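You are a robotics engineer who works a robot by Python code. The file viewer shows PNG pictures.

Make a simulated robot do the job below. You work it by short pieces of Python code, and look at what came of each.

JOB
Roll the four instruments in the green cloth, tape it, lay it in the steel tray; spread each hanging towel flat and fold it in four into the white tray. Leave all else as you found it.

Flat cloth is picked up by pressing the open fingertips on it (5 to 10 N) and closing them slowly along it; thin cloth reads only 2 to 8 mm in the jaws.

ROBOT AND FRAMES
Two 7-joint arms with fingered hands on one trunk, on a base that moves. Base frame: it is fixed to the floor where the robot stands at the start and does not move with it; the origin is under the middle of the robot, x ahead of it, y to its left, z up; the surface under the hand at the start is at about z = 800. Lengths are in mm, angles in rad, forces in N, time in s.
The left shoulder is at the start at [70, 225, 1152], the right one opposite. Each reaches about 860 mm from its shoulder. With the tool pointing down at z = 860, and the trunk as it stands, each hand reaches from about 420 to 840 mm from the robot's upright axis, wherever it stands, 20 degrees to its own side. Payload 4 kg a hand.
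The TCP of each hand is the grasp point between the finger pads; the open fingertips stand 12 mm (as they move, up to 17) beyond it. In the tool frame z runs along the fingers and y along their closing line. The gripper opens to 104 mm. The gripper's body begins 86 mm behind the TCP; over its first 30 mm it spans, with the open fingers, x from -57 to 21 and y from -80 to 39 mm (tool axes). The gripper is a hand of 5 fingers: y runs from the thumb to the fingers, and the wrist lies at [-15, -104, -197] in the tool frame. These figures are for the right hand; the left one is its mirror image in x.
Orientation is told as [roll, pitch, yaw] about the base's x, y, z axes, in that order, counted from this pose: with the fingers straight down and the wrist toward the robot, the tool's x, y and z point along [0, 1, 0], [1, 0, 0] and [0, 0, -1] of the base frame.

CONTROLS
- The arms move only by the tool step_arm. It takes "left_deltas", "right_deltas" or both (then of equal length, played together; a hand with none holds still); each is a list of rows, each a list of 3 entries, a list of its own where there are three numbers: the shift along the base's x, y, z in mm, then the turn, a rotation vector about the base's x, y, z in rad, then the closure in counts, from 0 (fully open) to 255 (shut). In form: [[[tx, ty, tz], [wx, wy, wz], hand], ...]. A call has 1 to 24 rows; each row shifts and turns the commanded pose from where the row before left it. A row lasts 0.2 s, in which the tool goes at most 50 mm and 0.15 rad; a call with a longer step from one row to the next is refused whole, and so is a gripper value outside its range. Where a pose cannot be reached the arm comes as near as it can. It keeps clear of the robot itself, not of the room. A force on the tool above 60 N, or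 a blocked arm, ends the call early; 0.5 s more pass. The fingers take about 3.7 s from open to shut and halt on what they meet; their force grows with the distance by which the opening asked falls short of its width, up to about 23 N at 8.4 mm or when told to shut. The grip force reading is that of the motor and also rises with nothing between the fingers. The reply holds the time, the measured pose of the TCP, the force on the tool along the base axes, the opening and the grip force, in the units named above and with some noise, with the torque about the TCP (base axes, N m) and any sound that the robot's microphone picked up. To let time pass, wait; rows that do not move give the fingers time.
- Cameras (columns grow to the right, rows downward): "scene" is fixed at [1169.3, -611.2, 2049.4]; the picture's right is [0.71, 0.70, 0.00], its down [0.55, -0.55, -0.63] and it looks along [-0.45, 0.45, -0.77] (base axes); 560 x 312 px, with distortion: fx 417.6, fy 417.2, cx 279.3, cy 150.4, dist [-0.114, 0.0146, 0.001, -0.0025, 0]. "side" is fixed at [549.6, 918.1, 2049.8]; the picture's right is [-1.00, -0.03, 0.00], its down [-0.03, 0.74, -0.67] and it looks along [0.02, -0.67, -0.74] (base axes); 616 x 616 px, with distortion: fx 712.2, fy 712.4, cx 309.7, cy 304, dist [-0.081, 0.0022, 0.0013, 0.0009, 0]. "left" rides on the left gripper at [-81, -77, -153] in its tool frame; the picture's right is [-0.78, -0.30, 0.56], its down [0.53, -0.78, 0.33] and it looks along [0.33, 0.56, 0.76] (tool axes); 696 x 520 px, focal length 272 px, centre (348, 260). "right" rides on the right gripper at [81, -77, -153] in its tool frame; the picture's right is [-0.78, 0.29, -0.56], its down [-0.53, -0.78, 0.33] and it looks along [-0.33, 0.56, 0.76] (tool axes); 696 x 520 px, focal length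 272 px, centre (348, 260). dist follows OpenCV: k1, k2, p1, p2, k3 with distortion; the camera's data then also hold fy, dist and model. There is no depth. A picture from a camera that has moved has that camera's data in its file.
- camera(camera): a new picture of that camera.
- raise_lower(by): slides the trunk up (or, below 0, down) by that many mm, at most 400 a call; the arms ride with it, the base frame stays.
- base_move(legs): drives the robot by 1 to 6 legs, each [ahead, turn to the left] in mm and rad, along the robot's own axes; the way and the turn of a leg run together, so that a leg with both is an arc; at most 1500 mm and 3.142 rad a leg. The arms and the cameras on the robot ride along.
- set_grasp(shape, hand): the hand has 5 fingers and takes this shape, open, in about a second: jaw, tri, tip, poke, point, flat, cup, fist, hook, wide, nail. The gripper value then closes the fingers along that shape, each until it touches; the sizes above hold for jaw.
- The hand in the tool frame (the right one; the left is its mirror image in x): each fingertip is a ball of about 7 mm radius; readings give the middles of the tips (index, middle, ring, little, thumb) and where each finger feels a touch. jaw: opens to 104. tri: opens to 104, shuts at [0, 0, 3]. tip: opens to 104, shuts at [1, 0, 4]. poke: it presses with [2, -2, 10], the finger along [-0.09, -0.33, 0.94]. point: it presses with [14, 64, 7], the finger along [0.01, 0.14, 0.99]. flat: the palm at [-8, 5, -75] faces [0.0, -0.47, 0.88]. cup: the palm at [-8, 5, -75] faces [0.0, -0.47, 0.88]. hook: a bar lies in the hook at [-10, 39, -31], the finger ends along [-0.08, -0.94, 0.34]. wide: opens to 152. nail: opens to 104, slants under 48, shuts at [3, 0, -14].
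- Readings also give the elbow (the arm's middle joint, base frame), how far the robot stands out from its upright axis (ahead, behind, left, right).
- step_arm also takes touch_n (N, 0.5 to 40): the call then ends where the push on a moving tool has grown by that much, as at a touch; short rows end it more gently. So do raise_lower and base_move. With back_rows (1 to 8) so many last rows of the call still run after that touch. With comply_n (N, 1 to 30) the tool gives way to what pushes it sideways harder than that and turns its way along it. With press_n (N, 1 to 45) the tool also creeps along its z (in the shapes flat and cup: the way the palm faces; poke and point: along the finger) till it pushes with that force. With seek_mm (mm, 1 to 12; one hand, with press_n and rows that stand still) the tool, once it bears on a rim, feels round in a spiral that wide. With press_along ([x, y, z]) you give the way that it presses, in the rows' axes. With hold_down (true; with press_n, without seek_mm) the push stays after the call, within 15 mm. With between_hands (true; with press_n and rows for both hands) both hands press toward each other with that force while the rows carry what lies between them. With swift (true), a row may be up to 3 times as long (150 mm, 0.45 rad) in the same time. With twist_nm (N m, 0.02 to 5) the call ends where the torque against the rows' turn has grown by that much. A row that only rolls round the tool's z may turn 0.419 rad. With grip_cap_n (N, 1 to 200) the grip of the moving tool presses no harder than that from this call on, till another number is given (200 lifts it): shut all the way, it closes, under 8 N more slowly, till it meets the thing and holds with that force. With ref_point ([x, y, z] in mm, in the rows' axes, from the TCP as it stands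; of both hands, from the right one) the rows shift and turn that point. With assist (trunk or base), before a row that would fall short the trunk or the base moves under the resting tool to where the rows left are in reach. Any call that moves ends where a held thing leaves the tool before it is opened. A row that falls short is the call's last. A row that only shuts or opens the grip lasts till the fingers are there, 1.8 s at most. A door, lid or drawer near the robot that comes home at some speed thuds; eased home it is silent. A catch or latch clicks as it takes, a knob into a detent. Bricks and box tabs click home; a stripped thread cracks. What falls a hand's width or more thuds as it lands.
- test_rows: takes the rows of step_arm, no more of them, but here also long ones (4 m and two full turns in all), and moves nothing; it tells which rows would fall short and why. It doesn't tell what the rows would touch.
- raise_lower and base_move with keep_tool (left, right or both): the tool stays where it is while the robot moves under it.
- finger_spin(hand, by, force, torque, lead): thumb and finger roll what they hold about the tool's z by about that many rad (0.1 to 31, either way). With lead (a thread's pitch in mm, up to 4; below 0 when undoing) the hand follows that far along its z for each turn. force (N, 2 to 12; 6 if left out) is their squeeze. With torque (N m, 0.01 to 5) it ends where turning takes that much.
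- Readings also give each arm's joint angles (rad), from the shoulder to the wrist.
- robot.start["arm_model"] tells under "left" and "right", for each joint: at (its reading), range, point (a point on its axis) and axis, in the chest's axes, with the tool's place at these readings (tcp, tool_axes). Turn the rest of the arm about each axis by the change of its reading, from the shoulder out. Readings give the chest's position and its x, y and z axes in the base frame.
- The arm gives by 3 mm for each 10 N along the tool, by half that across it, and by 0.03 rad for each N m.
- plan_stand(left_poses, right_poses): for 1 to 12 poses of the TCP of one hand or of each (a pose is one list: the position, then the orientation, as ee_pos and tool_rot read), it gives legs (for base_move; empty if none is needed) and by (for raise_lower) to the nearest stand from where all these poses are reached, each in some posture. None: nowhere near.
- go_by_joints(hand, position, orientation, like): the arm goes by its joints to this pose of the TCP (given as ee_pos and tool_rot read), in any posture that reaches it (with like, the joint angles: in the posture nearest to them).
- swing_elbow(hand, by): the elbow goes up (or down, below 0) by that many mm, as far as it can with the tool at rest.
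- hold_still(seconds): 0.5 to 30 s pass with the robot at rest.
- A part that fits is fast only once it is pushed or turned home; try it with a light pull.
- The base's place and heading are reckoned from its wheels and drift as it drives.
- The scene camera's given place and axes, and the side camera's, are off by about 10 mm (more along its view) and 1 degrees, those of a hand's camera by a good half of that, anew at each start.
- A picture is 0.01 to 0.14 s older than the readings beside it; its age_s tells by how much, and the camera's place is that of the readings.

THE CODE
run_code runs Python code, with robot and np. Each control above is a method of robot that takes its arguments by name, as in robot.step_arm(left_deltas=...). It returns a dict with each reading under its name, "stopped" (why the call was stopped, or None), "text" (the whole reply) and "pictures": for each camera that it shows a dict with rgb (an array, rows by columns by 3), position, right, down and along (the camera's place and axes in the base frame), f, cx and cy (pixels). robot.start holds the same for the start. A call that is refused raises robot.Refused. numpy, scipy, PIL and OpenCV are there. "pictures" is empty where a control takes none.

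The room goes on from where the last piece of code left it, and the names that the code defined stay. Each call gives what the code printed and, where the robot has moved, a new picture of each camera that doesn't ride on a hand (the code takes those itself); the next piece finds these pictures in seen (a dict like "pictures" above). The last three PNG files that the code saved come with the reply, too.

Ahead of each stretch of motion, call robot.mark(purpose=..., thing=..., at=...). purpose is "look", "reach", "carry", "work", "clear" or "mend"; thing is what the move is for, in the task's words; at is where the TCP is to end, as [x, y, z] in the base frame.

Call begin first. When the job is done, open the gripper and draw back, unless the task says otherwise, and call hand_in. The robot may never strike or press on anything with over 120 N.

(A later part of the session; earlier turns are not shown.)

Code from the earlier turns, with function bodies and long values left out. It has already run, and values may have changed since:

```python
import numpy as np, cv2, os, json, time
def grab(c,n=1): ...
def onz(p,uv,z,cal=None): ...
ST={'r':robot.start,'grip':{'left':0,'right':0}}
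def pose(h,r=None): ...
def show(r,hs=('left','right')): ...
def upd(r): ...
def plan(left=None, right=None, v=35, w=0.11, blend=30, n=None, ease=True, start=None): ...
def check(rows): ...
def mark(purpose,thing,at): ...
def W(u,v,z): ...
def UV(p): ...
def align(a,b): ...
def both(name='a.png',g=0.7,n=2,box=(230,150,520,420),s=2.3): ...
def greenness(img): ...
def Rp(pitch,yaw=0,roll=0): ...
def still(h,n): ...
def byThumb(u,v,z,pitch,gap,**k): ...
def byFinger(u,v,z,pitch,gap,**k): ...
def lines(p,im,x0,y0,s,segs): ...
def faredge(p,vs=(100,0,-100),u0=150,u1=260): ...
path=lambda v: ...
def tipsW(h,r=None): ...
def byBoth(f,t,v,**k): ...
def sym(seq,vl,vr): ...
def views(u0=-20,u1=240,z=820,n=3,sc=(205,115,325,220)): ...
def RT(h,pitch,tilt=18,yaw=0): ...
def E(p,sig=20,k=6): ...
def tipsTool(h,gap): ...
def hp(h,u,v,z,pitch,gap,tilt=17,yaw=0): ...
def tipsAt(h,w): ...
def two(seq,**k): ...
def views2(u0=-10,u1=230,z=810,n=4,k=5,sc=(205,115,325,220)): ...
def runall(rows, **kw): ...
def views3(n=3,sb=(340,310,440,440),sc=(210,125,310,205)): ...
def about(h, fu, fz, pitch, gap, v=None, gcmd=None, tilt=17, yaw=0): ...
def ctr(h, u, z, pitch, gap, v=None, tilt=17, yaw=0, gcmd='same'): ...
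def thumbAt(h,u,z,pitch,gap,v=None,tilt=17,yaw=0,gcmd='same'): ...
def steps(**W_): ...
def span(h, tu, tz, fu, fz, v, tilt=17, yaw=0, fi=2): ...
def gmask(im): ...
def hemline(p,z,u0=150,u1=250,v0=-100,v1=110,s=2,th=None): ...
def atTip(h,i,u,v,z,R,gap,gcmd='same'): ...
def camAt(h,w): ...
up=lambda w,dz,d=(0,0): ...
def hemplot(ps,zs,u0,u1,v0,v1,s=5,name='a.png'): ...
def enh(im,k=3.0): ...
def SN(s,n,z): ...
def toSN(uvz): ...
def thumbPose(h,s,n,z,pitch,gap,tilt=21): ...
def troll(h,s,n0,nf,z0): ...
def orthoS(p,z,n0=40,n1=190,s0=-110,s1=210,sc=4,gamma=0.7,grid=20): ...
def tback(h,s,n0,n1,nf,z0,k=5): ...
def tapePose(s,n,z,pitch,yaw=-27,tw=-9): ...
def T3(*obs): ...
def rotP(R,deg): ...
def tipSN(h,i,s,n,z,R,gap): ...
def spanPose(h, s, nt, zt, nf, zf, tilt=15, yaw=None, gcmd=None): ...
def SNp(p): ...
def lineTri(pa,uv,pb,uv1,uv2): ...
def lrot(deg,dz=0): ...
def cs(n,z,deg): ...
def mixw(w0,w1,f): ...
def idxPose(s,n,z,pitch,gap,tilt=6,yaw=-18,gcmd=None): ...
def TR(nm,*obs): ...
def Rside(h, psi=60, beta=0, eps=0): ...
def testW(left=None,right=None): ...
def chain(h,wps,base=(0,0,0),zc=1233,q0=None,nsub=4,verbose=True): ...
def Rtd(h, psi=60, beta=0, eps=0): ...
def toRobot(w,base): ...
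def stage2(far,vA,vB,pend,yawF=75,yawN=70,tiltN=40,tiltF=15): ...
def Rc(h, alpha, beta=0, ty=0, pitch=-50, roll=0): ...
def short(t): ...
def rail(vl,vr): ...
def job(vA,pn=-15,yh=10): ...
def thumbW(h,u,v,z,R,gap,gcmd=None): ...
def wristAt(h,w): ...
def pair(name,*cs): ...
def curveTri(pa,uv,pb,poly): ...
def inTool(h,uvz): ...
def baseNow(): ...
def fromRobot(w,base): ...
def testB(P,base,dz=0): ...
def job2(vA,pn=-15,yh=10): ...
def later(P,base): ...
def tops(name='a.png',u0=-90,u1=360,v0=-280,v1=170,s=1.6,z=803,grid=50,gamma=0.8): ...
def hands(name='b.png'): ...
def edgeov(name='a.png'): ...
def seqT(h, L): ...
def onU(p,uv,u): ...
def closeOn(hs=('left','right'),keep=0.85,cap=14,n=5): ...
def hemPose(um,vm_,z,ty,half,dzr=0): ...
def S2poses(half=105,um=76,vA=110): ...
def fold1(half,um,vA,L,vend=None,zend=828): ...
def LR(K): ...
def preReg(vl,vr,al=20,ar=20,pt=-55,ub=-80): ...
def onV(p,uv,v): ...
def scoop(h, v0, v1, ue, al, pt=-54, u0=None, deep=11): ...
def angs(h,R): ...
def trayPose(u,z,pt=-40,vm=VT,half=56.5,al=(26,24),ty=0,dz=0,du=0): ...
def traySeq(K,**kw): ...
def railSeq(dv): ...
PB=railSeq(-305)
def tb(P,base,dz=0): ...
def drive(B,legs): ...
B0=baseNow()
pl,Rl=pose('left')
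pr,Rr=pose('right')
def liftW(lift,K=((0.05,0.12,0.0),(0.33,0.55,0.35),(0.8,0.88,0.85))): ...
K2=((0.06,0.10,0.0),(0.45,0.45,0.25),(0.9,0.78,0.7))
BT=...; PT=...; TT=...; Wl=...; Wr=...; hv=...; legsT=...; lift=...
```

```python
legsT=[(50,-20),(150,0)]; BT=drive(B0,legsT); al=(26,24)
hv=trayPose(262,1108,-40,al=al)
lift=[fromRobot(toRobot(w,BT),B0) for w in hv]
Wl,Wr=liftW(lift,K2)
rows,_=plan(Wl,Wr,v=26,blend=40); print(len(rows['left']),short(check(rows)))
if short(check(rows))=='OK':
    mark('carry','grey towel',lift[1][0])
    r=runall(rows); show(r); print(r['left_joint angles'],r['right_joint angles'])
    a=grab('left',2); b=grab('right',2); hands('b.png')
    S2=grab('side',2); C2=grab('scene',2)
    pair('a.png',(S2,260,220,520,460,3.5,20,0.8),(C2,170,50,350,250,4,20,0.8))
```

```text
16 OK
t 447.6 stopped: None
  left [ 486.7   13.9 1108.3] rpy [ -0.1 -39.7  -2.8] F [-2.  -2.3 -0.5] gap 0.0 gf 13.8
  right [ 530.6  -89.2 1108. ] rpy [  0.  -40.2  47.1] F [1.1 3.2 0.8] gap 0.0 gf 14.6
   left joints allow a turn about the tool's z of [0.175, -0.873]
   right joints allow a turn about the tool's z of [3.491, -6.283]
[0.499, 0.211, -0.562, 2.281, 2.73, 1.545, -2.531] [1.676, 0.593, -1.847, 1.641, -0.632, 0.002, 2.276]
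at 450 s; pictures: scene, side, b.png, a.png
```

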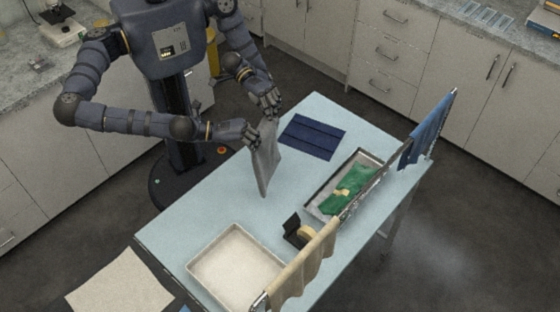

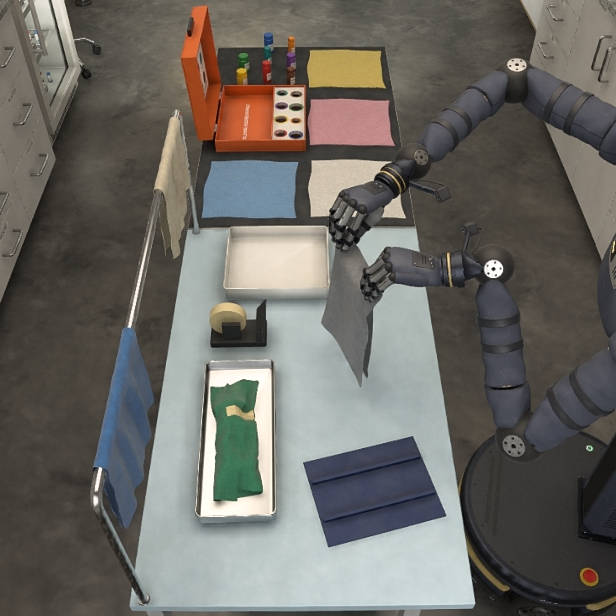

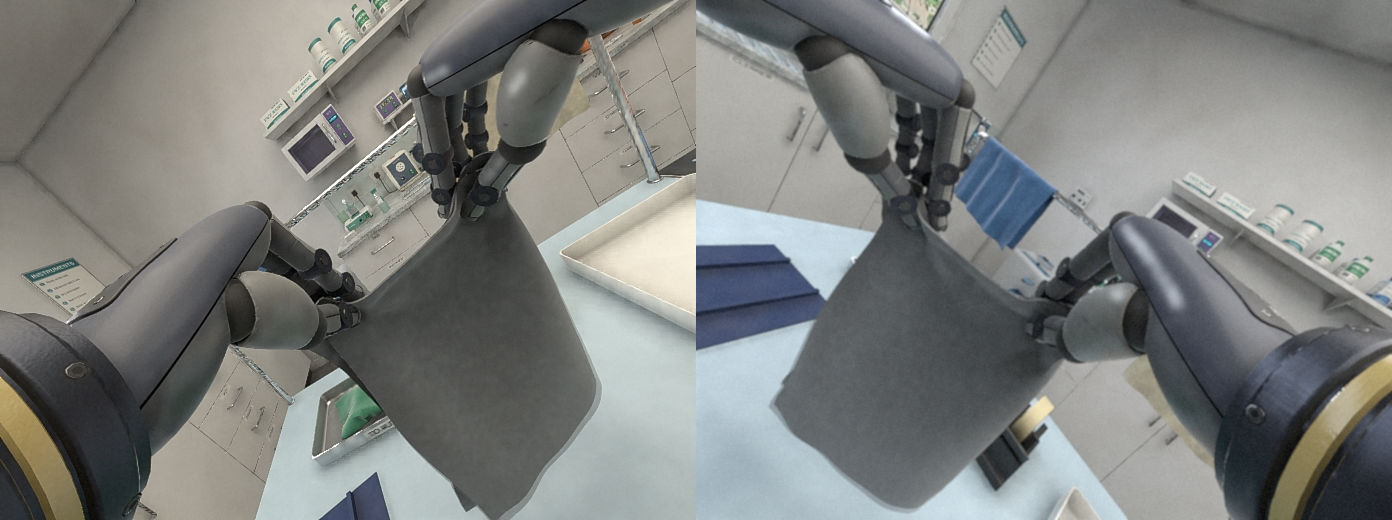

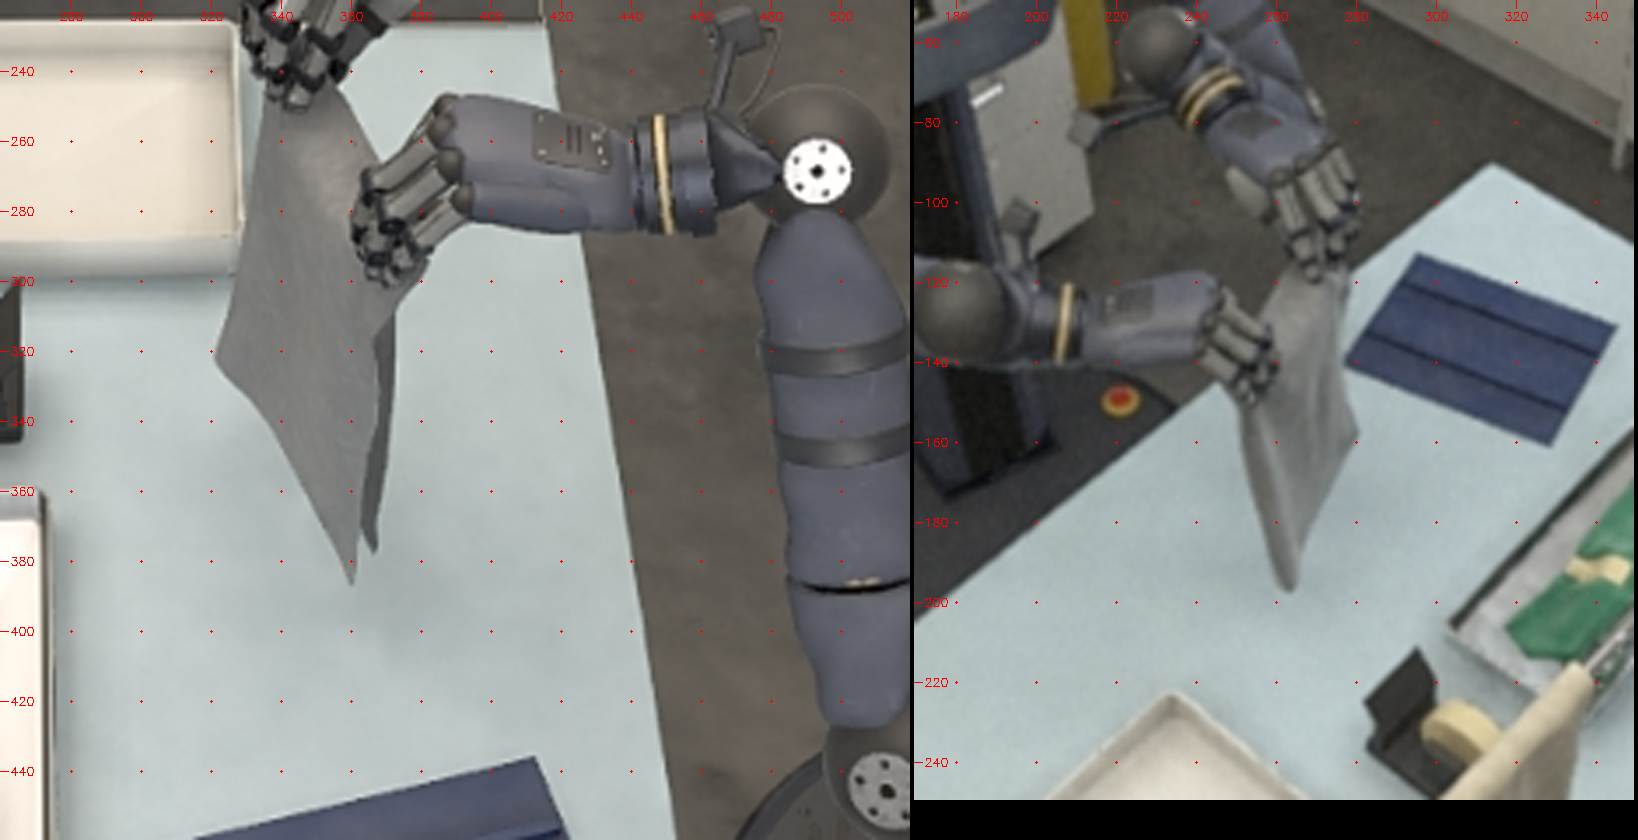

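```python
TR('fold corner',(S2,(321,323)),(C2,(263,197)))
TR('hem corner',(S2,(360.5,386.5)),(C2,(281,157)))
a1=grab('left',1); b1=grab('right',1); a=a1;b=b1
pair('b.png',(a,400,330,640,520,3.3,20,0.8),(b,40,330,280,520,3.3,20,0.8))
```

```text
fold corner [ 215.8 -107.2  860.6] [ 0.7 -0.3  1.   0.5]
hem corner [140.1  63.5 860.2] [-0.  0. -0. -0.]
at 450 s; pictures: b.png
```

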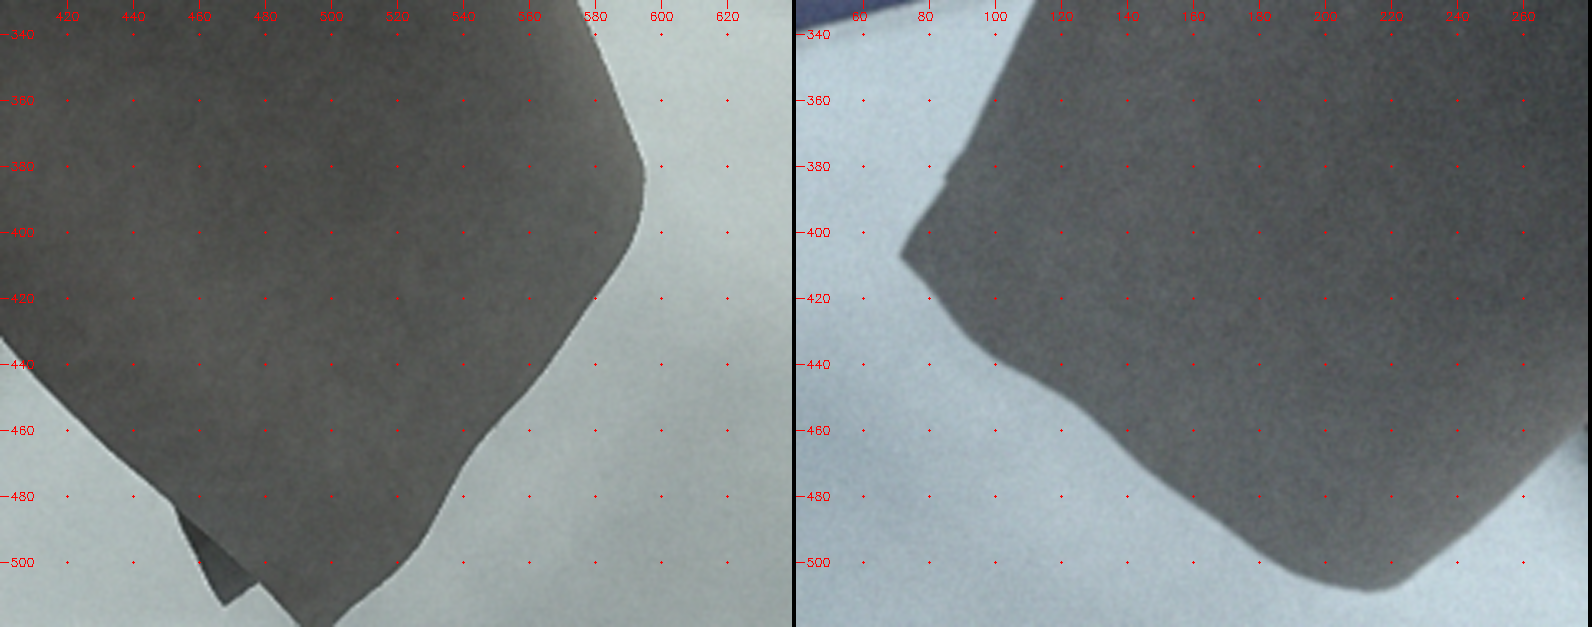

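```python
mark('carry','grey towel',hv[1][0])
r=upd(robot.base_move(legs=[[s,float(np.radians(t))] for s,t in legsT])); show(r); print(baseNow(), UV(pose('left')[0]),UV(pose('right')[0]))
import time; time.sleep(1.5)
a=grab('left',1); b=grab('right',1); hands('b.png')
S2=grab('side',3); C2=grab('scene',3)
pair('a.png',(S2,180,80,400,320,4,20,0.8),(C2,150,130,330,312,4.5,20,0.8))
```

```text
t 452.4 stopped: None
  left [ 630.1 -279.  1107. ] rpy [ -0.2 -39.8 -22.7] F [-3.1 -2.   0.2] gap 0.0 gf 13.4
  right [ 635.5 -391.1 1105.8] rpy [  0.1 -40.1  26.7] F [1.1 1.8 2. ] gap 0.0 gf 14.0
(87.2, -98.6, np.float64(-31.78917374562113)) [ 261.9 -284.1 1107. ] [ 261.2 -396.4 1105.8]
at 456 s; pictures: scene, side, b.png, a.png
```

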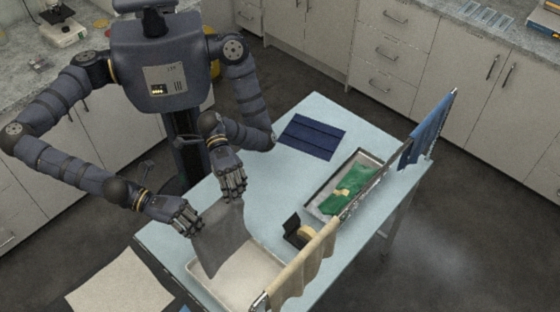

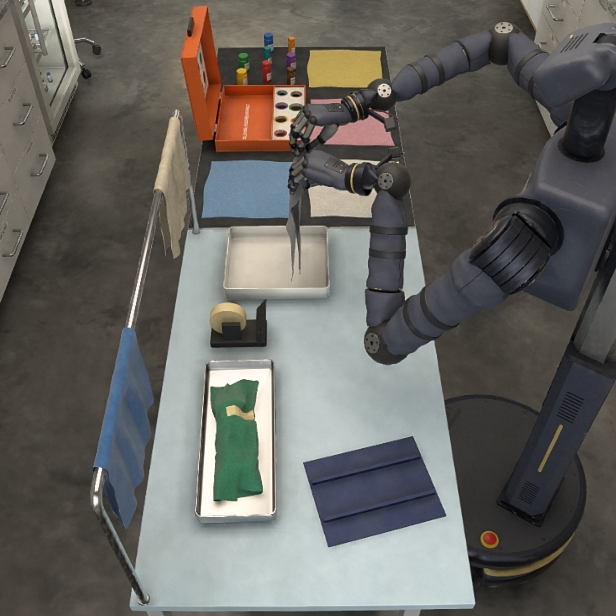

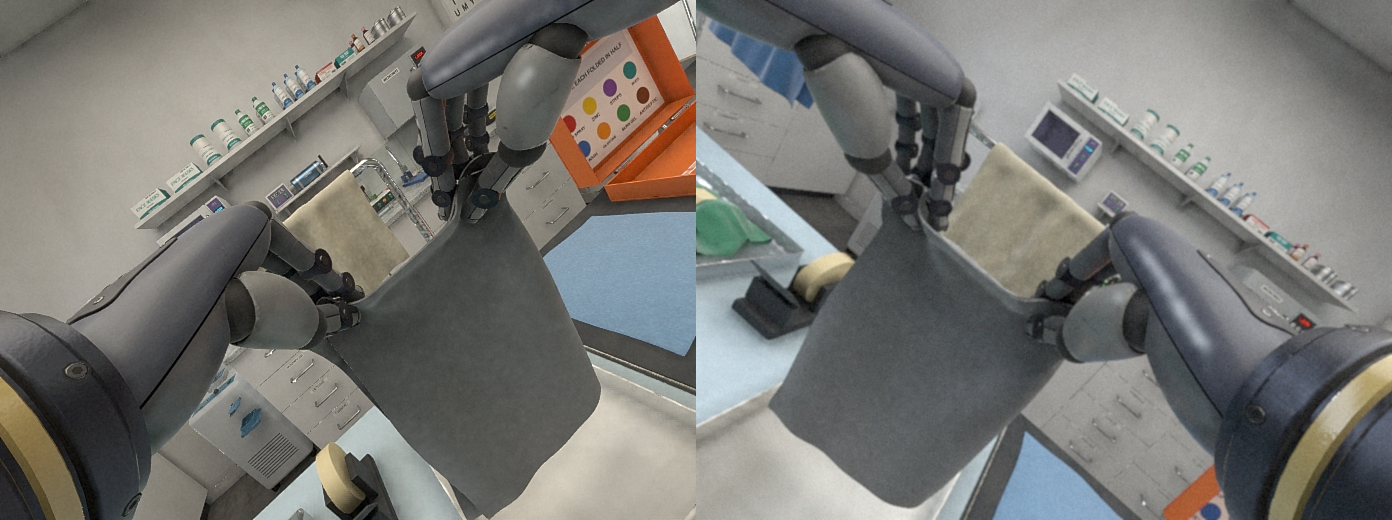

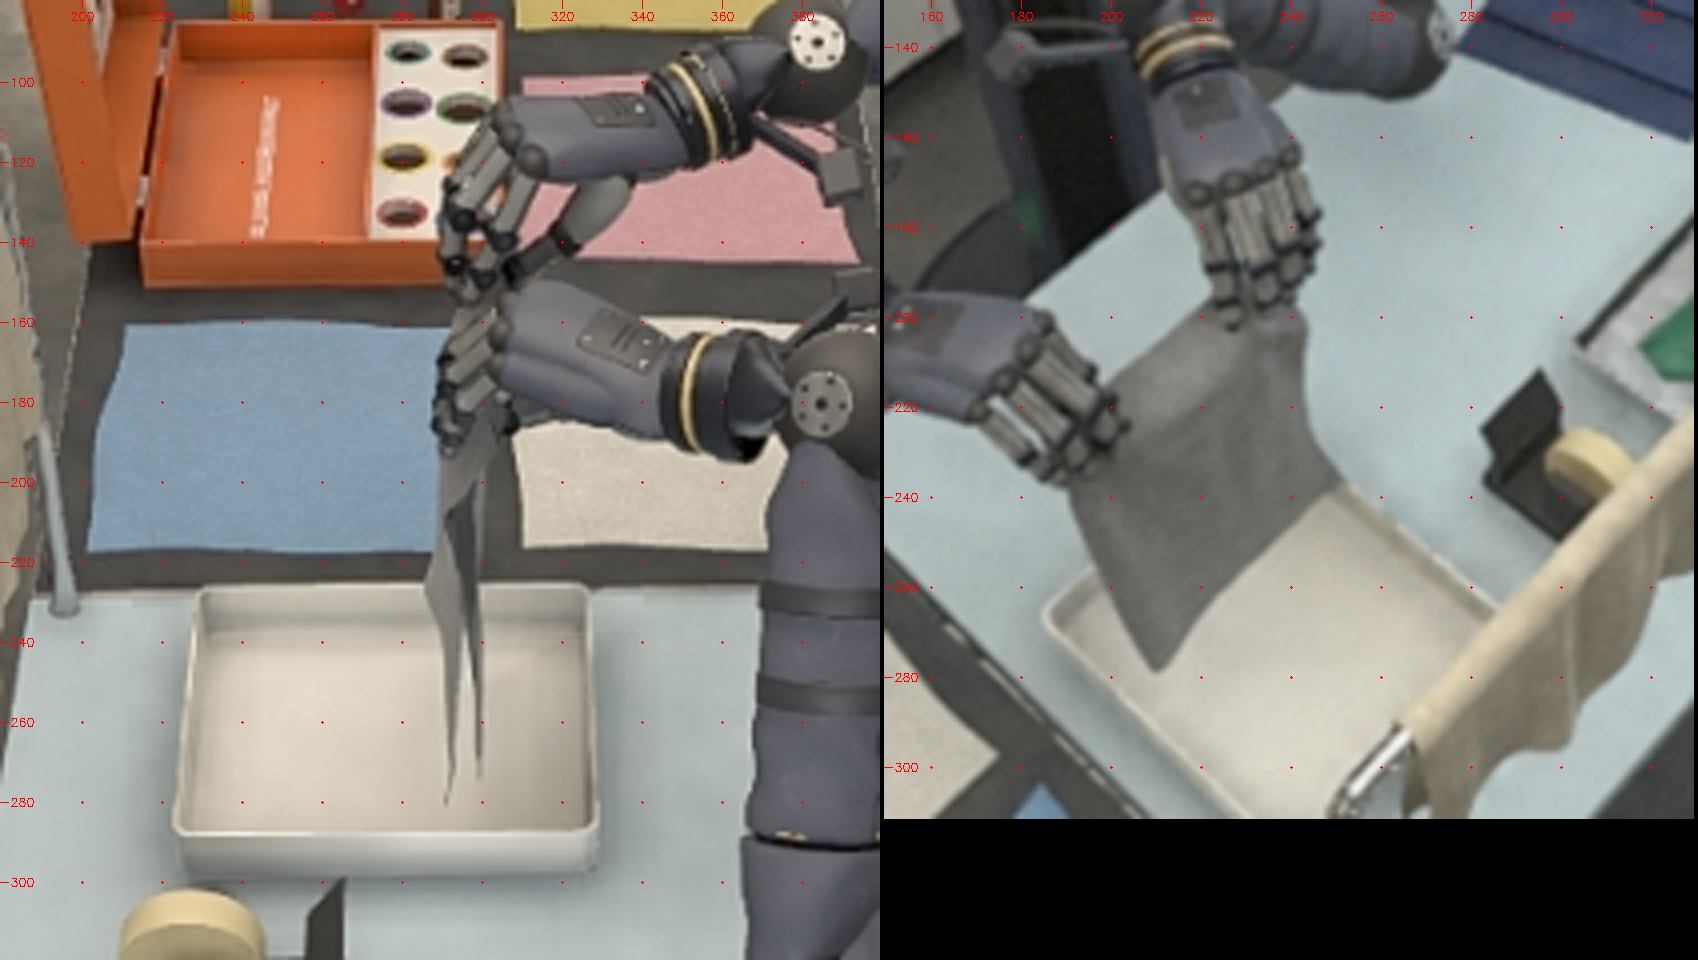

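```python
TR('fold corner',(S2,(286,227)),(C2,(210,278.5)))
TR('hem corner',(S2,(291,281)),(C2,(251.5,237)))
print('side rim',UV(onz(S2,[(228,226),(327,225.5),(329,288),(222,288),(278,225.3),(278,287.5)],837)).round(0))
print('side floor',UV(onz(S2,[(278,237),(278,298)],802)).round(0))
print('scene rim',UV(onz(C2,[(184,267),(230,311),(260,243),(285,264)],837)).round(0))
pair('b.png',(a,420,300,696,520,3,20,0.8),(b,0,330,330,520,3,20,0.8))
```

```text
fold corner [ 296.8 -424.9  857.8] [ 0.7 -0.4  0.9  0.5]
hem corner [ 285.  -240.7  853.5] [-0.3  0.1 -0.4 -0.2]
side rim [[ 447. -452.  837.]
 [ 195. -451.  837.]
 [ 196. -233.  837.]
 [ 446. -236.  837.]
 [ 320. -453.  837.]
 [ 315. -236.  837.]]
side floor [[ 321. -448.  802.]
 [ 316. -235.  802.]]
scene rim [[ 197. -451.  837.]
 [ 403. -450.  837.]
 [ 315. -232.  837.]
 [ 423. -232.  837.]]
at 456 s; pictures: b.png
```

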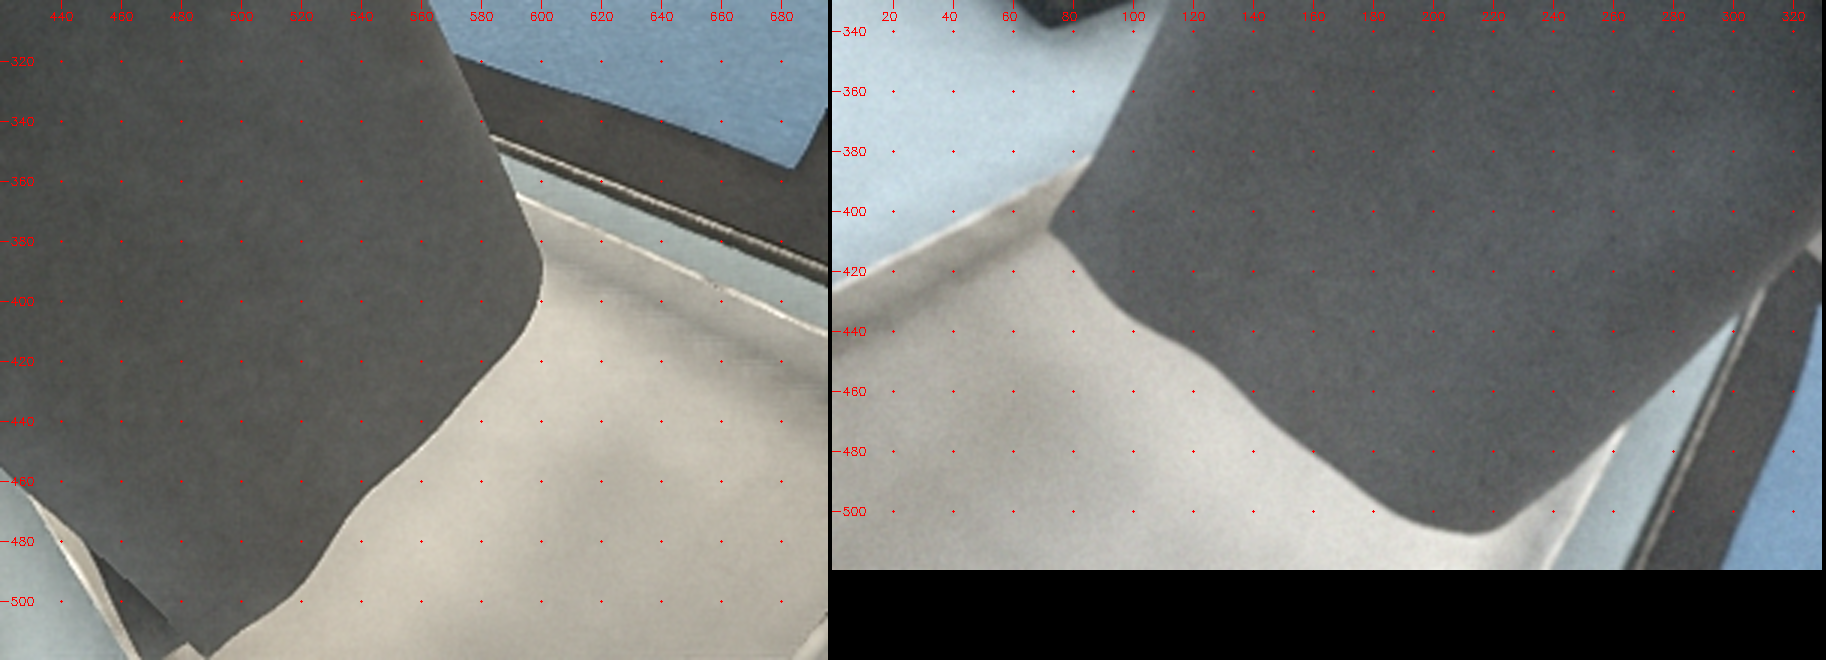

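```python
print(UV(np.array(ST['r']['left_elbow'])),UV(np.array(ST['r']['right_elbow'])))
def tP(u,z,vm,pt=-40,dz=0,du=0,al=(26,24),half=56.2):
    return (W(u,vm+half,z),Rc('left',al[0],0,0,pt)),(W(u+du,vm-half,z+dz),Rc('right',al[1],0,0,pt))
def two_(K):
    P=[tP(*k) for k in K]; return [p[0] for p in P],[p[1] for p in P]
Wl,Wr=two_([(247,1078,-347,-40,-3,-3),(246,1054,-347,-40,-4,-4),(260,1046,-347,-40,-4,-4),(298,1016,-347,-40,-3,-3),(384,930,-346,-40,-2,-2)])
rows,_=plan(Wl,Wr,v=13,blend=8); print(len(rows['left']),short(check(rows)))
Bl,Br=two_([(350,900,-345,-40),(315,858,-344,-40),(288,826,-343,-42)])
print(short(testW(Wl+Bl,Wr+Br)))
o=chain('left',[pose('left')]+Wl+Bl,baseNow())
```

```text
[ 87.1  22.8 957. ] [-207.9 -598.2 1261. ]
21 OK
OK
l 0 [ 0.5  0.2 -0.6  2.3  2.7  1.5 -2.5] err 0 0 elbow [240. 285. 956.] wrist [ 350.  115. 1191.]
l 1 [ 0.4  0.2 -0.6  2.3  2.6  1.5 -2.5] err 0 0 elbow [218. 284. 943.] wrist [ 342.  102. 1162.]
l 2 [ 0.4  0.2 -0.6  2.2  2.6  1.4 -2.4] err 0 0 elbow [200. 292. 937.] wrist [ 341.  101. 1138.]
l 3 [ 0.4  0.3 -0.6  2.2  2.6  1.4 -2.4] err 0 0 elbow [199. 299. 938.] wrist [ 352.  109. 1130.]
l 4 [ 0.3  0.3 -0.6  2.1  2.7  1.2 -2.3] err 0 0 elbow [193. 318. 941.] wrist [ 383.  131. 1100.]
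l 5 [ 0.3  0.4 -0.5  1.7  2.6  0.9 -2.2] err 0 0 elbow [192. 335. 946.] wrist [ 453.  181. 1014.]
l 6 [ 0.2  0.3 -0.5  1.8  2.5  0.9 -2.1] err 0 0 elbow [165. 324. 932.] wrist [425. 162. 984.]
l 7 [ 0.1  0.3 -0.6  1.7  2.4  0.8 -2. ] err 0 0 elbow [134. 309. 920.] wrist [396. 143. 942.]
l 8 [ 0.1  0.2 -0.6  1.7  2.1  0.8 -1.8] err 0 0 elbow [109. 296. 913.] wrist [370. 128. 903.]
at 456 s; pictures: scene, side
```

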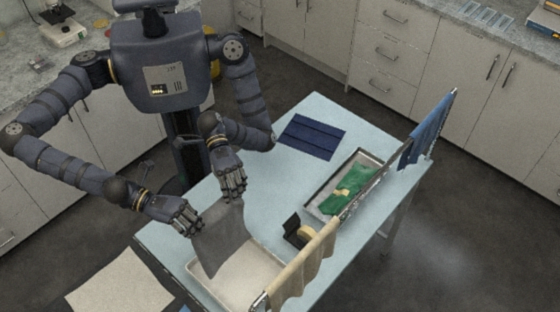

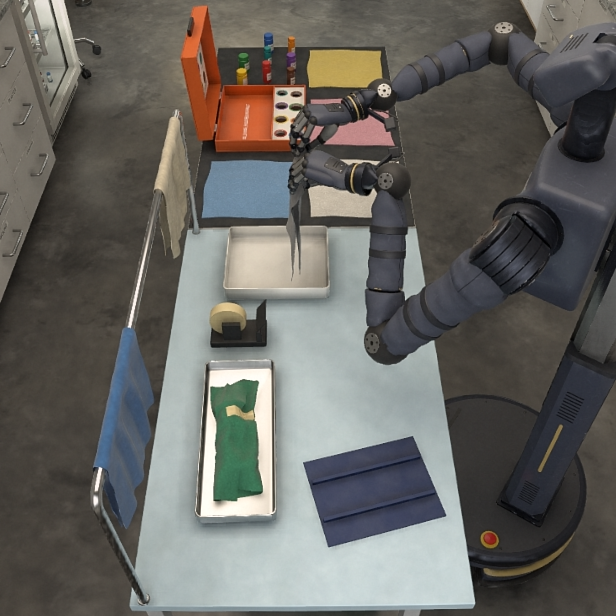

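```python
pair('b.png',(a,400,0,696,260,3,20,0.7),(b,300,200,596,460,3,20,0.7))
```

```text
at 456 s; pictures: b.png
```

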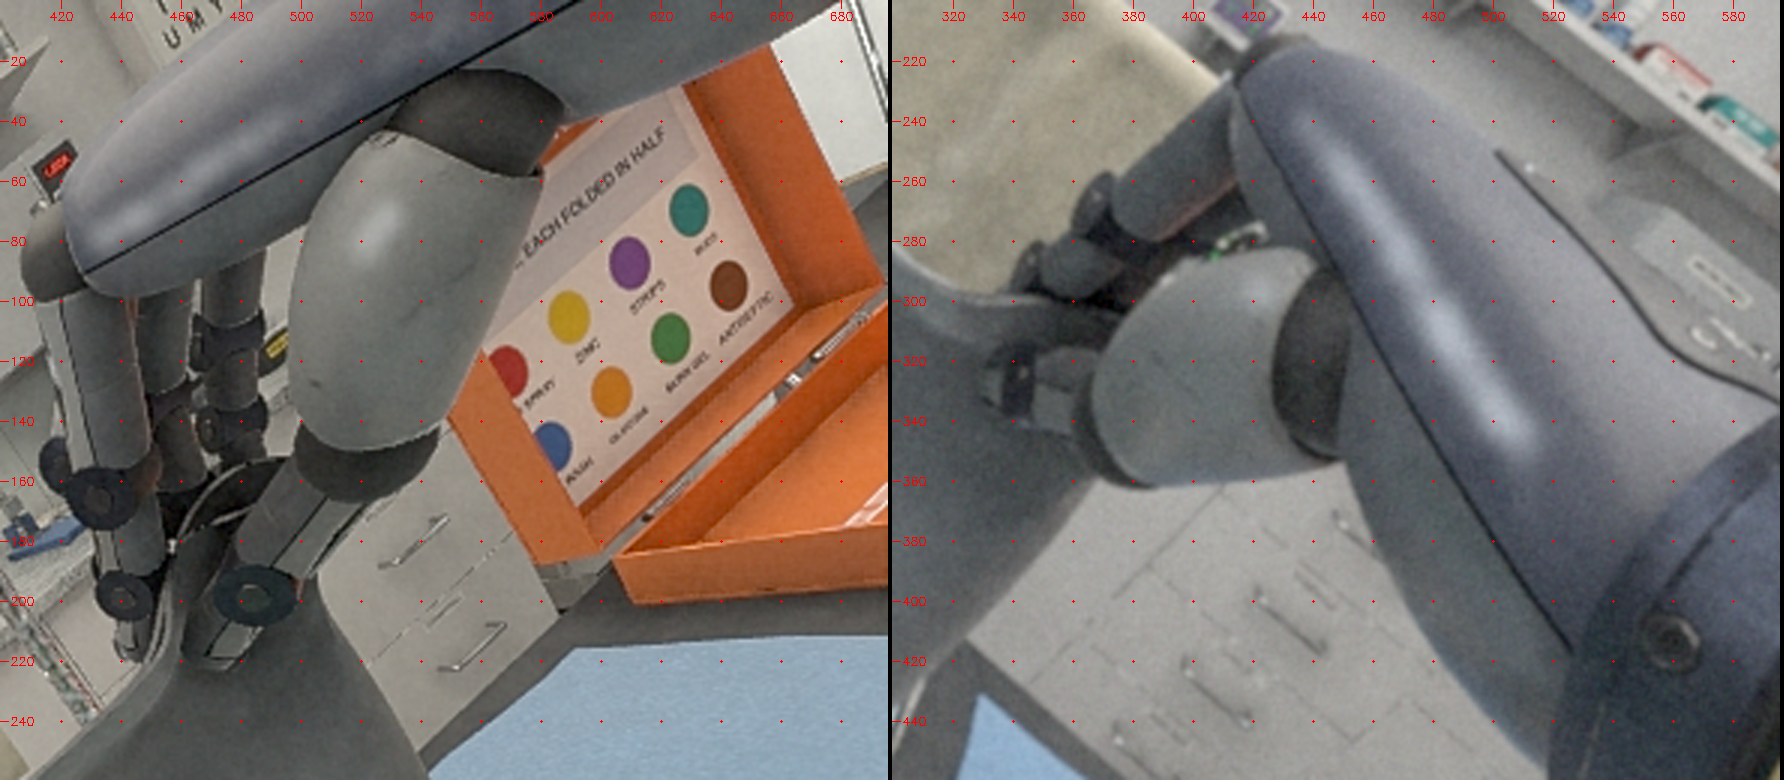

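```python
J={}
for nm,pa,pb in [('ip',(484,198),(341,326)),('mcp',(522,143),(380,338)),('cmc',(558,48),(452,320)),('thenar',(535,95),(404,323))]:
    q=TR(nm,(a,pa),(b,pb)); J[nm]=inTool('right',q); print('   tool',J[nm])
for pt in (-42,-34,-28,-22):
    R=Rc('right',24,0,0,pt)
    print(pt,{k:np.round(UV(W(288,-400,826)+R@v),0).tolist() for k,v in J.items()})
```

```text
ip [ 231.2 -396.1 1111.2] [-1.9 -1.8 -1.5  2. ]
   tool [ 12.3 -17.4 -21.8]
mcp [ 204.9 -412.  1131.6] [-2.5 -2.4 -1.9  2.6]
   tool [  8.3 -27.6 -56.9]
cmc [ 179.2 -421.1 1163.4] [-6.7 -6.6 -4.8  6.9]
   tool [ 10.3 -28.  -98.8]
thenar [ 186.4 -410.8 1150.6] [-2.5 -2.4 -1.8  2.6]
   tool [ 16.9 -28.  -82.1]
-42 {'ip': [258.0, -400.0, 831.0], 'mcp': [231.0, -416.0, 850.0], 'cmc': [204.0, -426.0, 881.0], 'thenar': [212.0, -415.0, 868.0]}
-34 {'ip': [259.0, -400.0, 834.0], 'mcp': [235.0, -415.0, 858.0], 'cmc': [212.0, -423.0, 892.0], 'thenar': [218.0, -413.0, 878.0]}
-28 {'ip': [260.0, -399.0, 837.0], 'mcp': [238.0, -413.0, 863.0], 'cmc': [219.0, -420.0, 900.0], 'thenar': [223.0, -410.0, 885.0]}
-22 {'ip': [261.0, -399.0, 840.0], 'mcp': [242.0, -411.0, 868.0], 'cmc': [226.0, -416.0, 907.0], 'thenar': [229.0, -408.0, 892.0]}
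at 456 s; pictures: none, as the robot has not moved
```

```python
Wl,Wr=two_([(247,1078,-347,-40,-3,-3),(246,1054,-347,-39,-4,-4),(260,1046,-347,-39,-4,-4),(298,1016,-347,-38,-3,-3),(384,930,-346,-36,-2,-2)])
Bl,Br=two_([(350,900,-345,-35),(315,858,-344,-33),(288,826,-343,-32)])
rows,_=plan(Wl,Wr,v=13,blend=8); t=short(check(rows)); t2=short(testW(Wl+Bl,Wr+Br)); print(t,t2)
if t=='OK' and t2=='OK':
    mark('work','grey towel',Br[-1][0])
    r=runall(rows); show(r)
    a=grab('left',2); b=grab('right',2); hands('b.png')
    S2=grab('side',3); C2=grab('scene',3)
    pair('a.png',(S2,200,130,360,320,5,20,0.8),(C2,160,170,320,312,5,20,0.8))
```

```text
OK OK
t 460.2 stopped: None
  left [ 751.3 -277.4  930.3] rpy [  0.1 -36.1 -22.8] F [-3.6  0.4  0.2] gap 0.0 gf 14.3
  right [ 754.8 -388.4  928.2] rpy [ -0.1 -36.   27.3] F [1.7 0.5 2.2] gap 0.0 gf 13.8
   left joints allow a turn about the tool's z of [0.0, -1.047]
   right joints allow a turn about the tool's z of [2.269, -0.175]
at 461 s; pictures: scene, side, b.png, a.png
```

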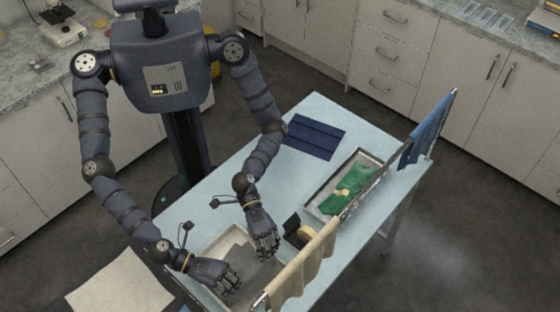

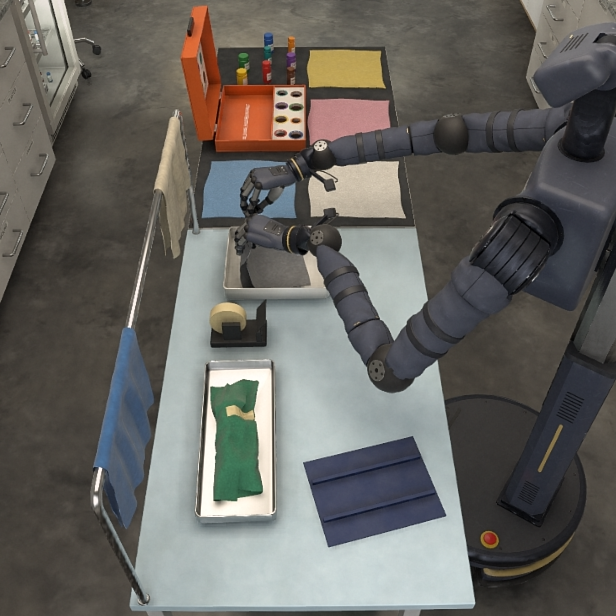

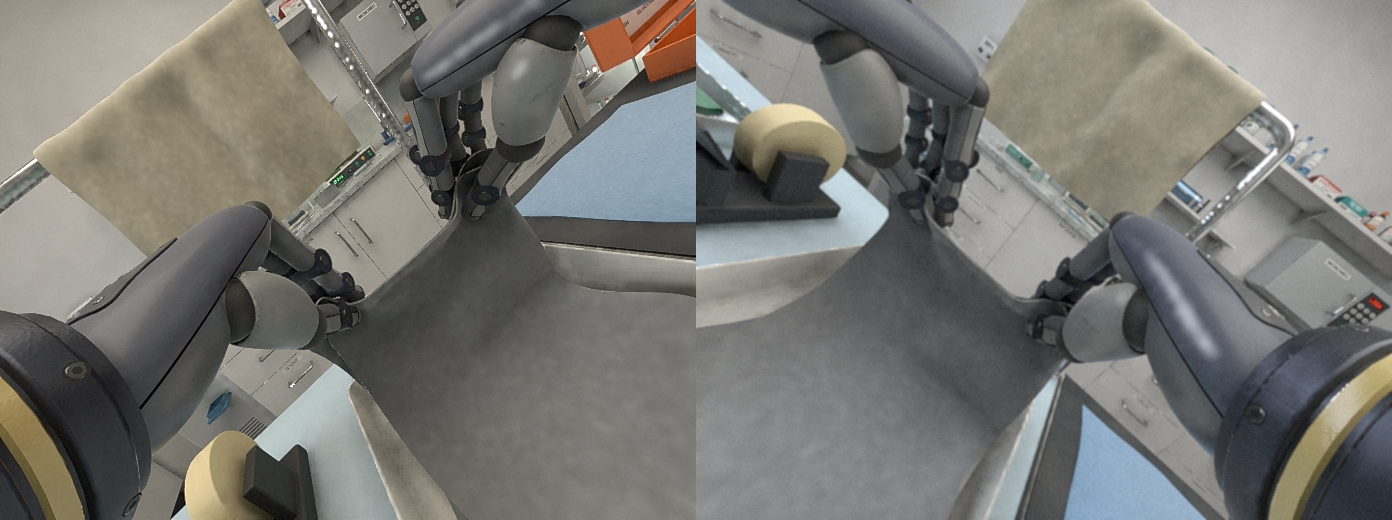

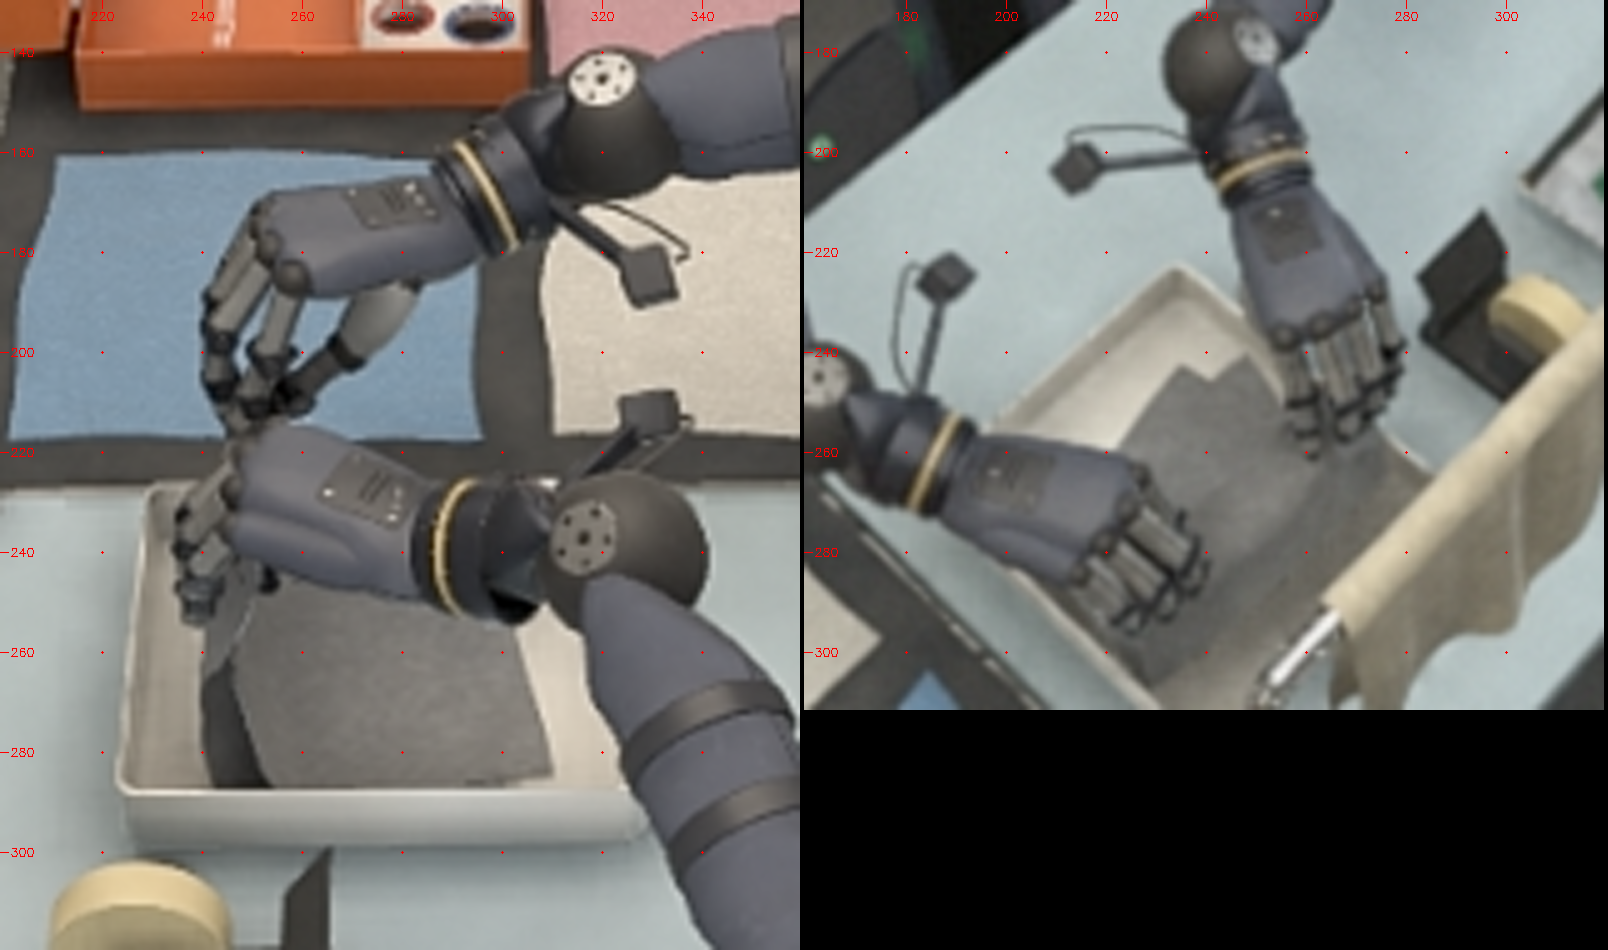

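```python
aB1,bB1=a,b
print(UV(onz(S2,[(310,284.5),(306,268),(302.5,255)],806)).round(0))
print(UV(onz(C2,[(235.5,242.5),(248,241),(222,259),(241,246)],806)).round(0))
print('left cam edges',UV(onz(a,[(600,290),(690,293),(440,485),(456,518)],806)).round(0))
print('right cam edges',UV(onz(b,[(2,327),(70,315),(254,500),(262,480)],806)).round(0))
print('rim L',UV(onz(a,[(600,251),(690,257),(365,440),(420,518)],837)).round(0))
print('rim R',UV(onz(b,[(2,265),(100,254),(310,480),(330,440)],837)).round(0))
pair('b.png',(a,330,200,696,520,2.3,20,0.8),(b,0,200,400,520,2.3,20,0.8))
```

```text
[[ 240. -274.  806.]
 [ 249. -330.  806.]
 [ 258. -376.  806.]]
[[ 242. -274.  806.]
 [ 269. -243.  806.]
 [ 252. -345.  806.]
 [ 264. -271.  806.]]
left cam edges [[ 352. -444.  806.]
 [ 310. -457.  806.]
 [ 339. -258.  806.]
 [ 320. -256.  806.]]
right cam edges [[ 305. -249.  806.]
 [ 336. -255.  806.]
 [ 335. -437.  806.]
 [ 348. -435.  806.]]
rim L [[ 349. -455.  837.]
 [ 305. -459.  837.]
 [ 379. -233.  837.]
 [ 314. -245.  837.]]
rim R [[ 310. -227.  837.]
 [ 361. -229.  837.]
 [ 348. -457.  837.]
 [ 385. -460.  837.]]
at 461 s; pictures: b.png
```

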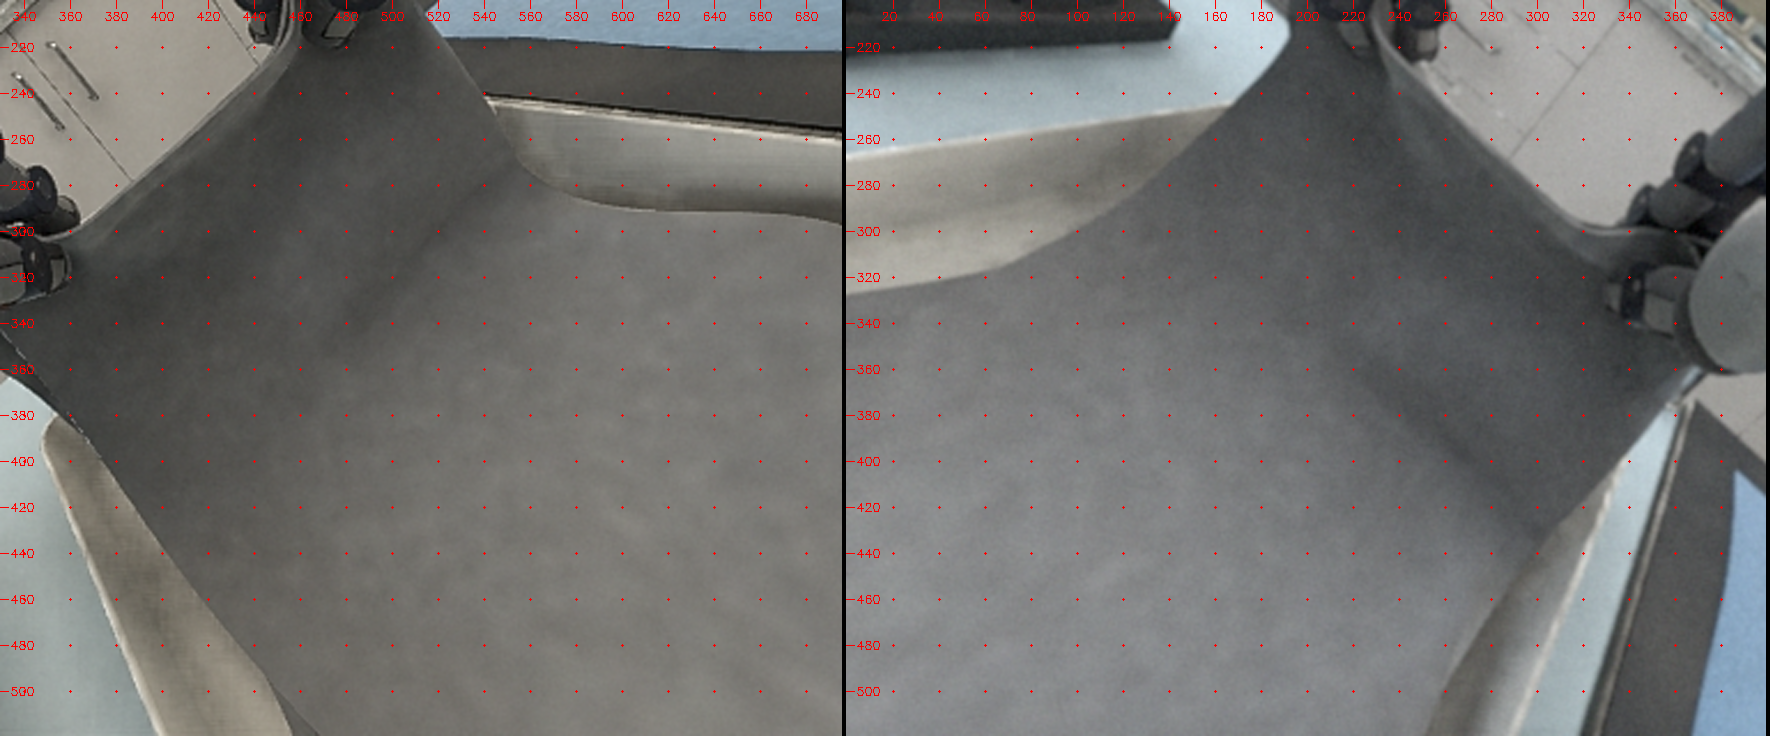

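```python
Bl,Br=two_([(345,900,-346,-35,-1,0),(303,857,-346,-33,0,2),(271,827,-346,-32,0,4)])
rows,_=plan(Bl,Br,v=13,blend=15); t=short(check(rows)); print(len(rows['left']),t)
if t=='OK':
    r=runall(rows); show(r)
    a=grab('left',2); b=grab('right',2); hands('b.png')
    S2=grab('side',3); C2=grab('scene',3)
    pair('a.png',(S2,200,170,360,320,5,20,0.8),(C2,160,170,320,312,5,20,0.8))
    print(tipsW('left').round(0),tipsW('right').round(0),UV(np.array(r['left_elbow'])))
```

```text
13 OK
t 463.7 stopped: None
  left [ 638.9 -284.1  827.2] rpy [  0.  -32.3 -23. ] F [-2.7 -2.   0.3] gap 0.0 gf 14.4
  right [ 649.8 -395.6  827.3] rpy [ -0.2 -32.1  27.1] F [-0.6  2.8  1.5] gap 0.0 gf 13.9
   left joints allow a turn about the tool's z of [0.524, -0.698]
   right joints allow a turn about the tool's z of [3.142, -0.873]
[[ 272. -302.  825.]
 [ 281. -281.  824.]
 [ 282. -266.  827.]
 [ 284. -248.  838.]
 [ 268. -288.  821.]] [[ 280. -394.  826.]
 [ 285. -410.  825.]
 [ 286. -427.  827.]
 [ 288. -442.  840.]
 [ 271. -405.  819.]] [ -0.8 100.6 915. ]
at 464 s; pictures: scene, side, b.png, a.png
```

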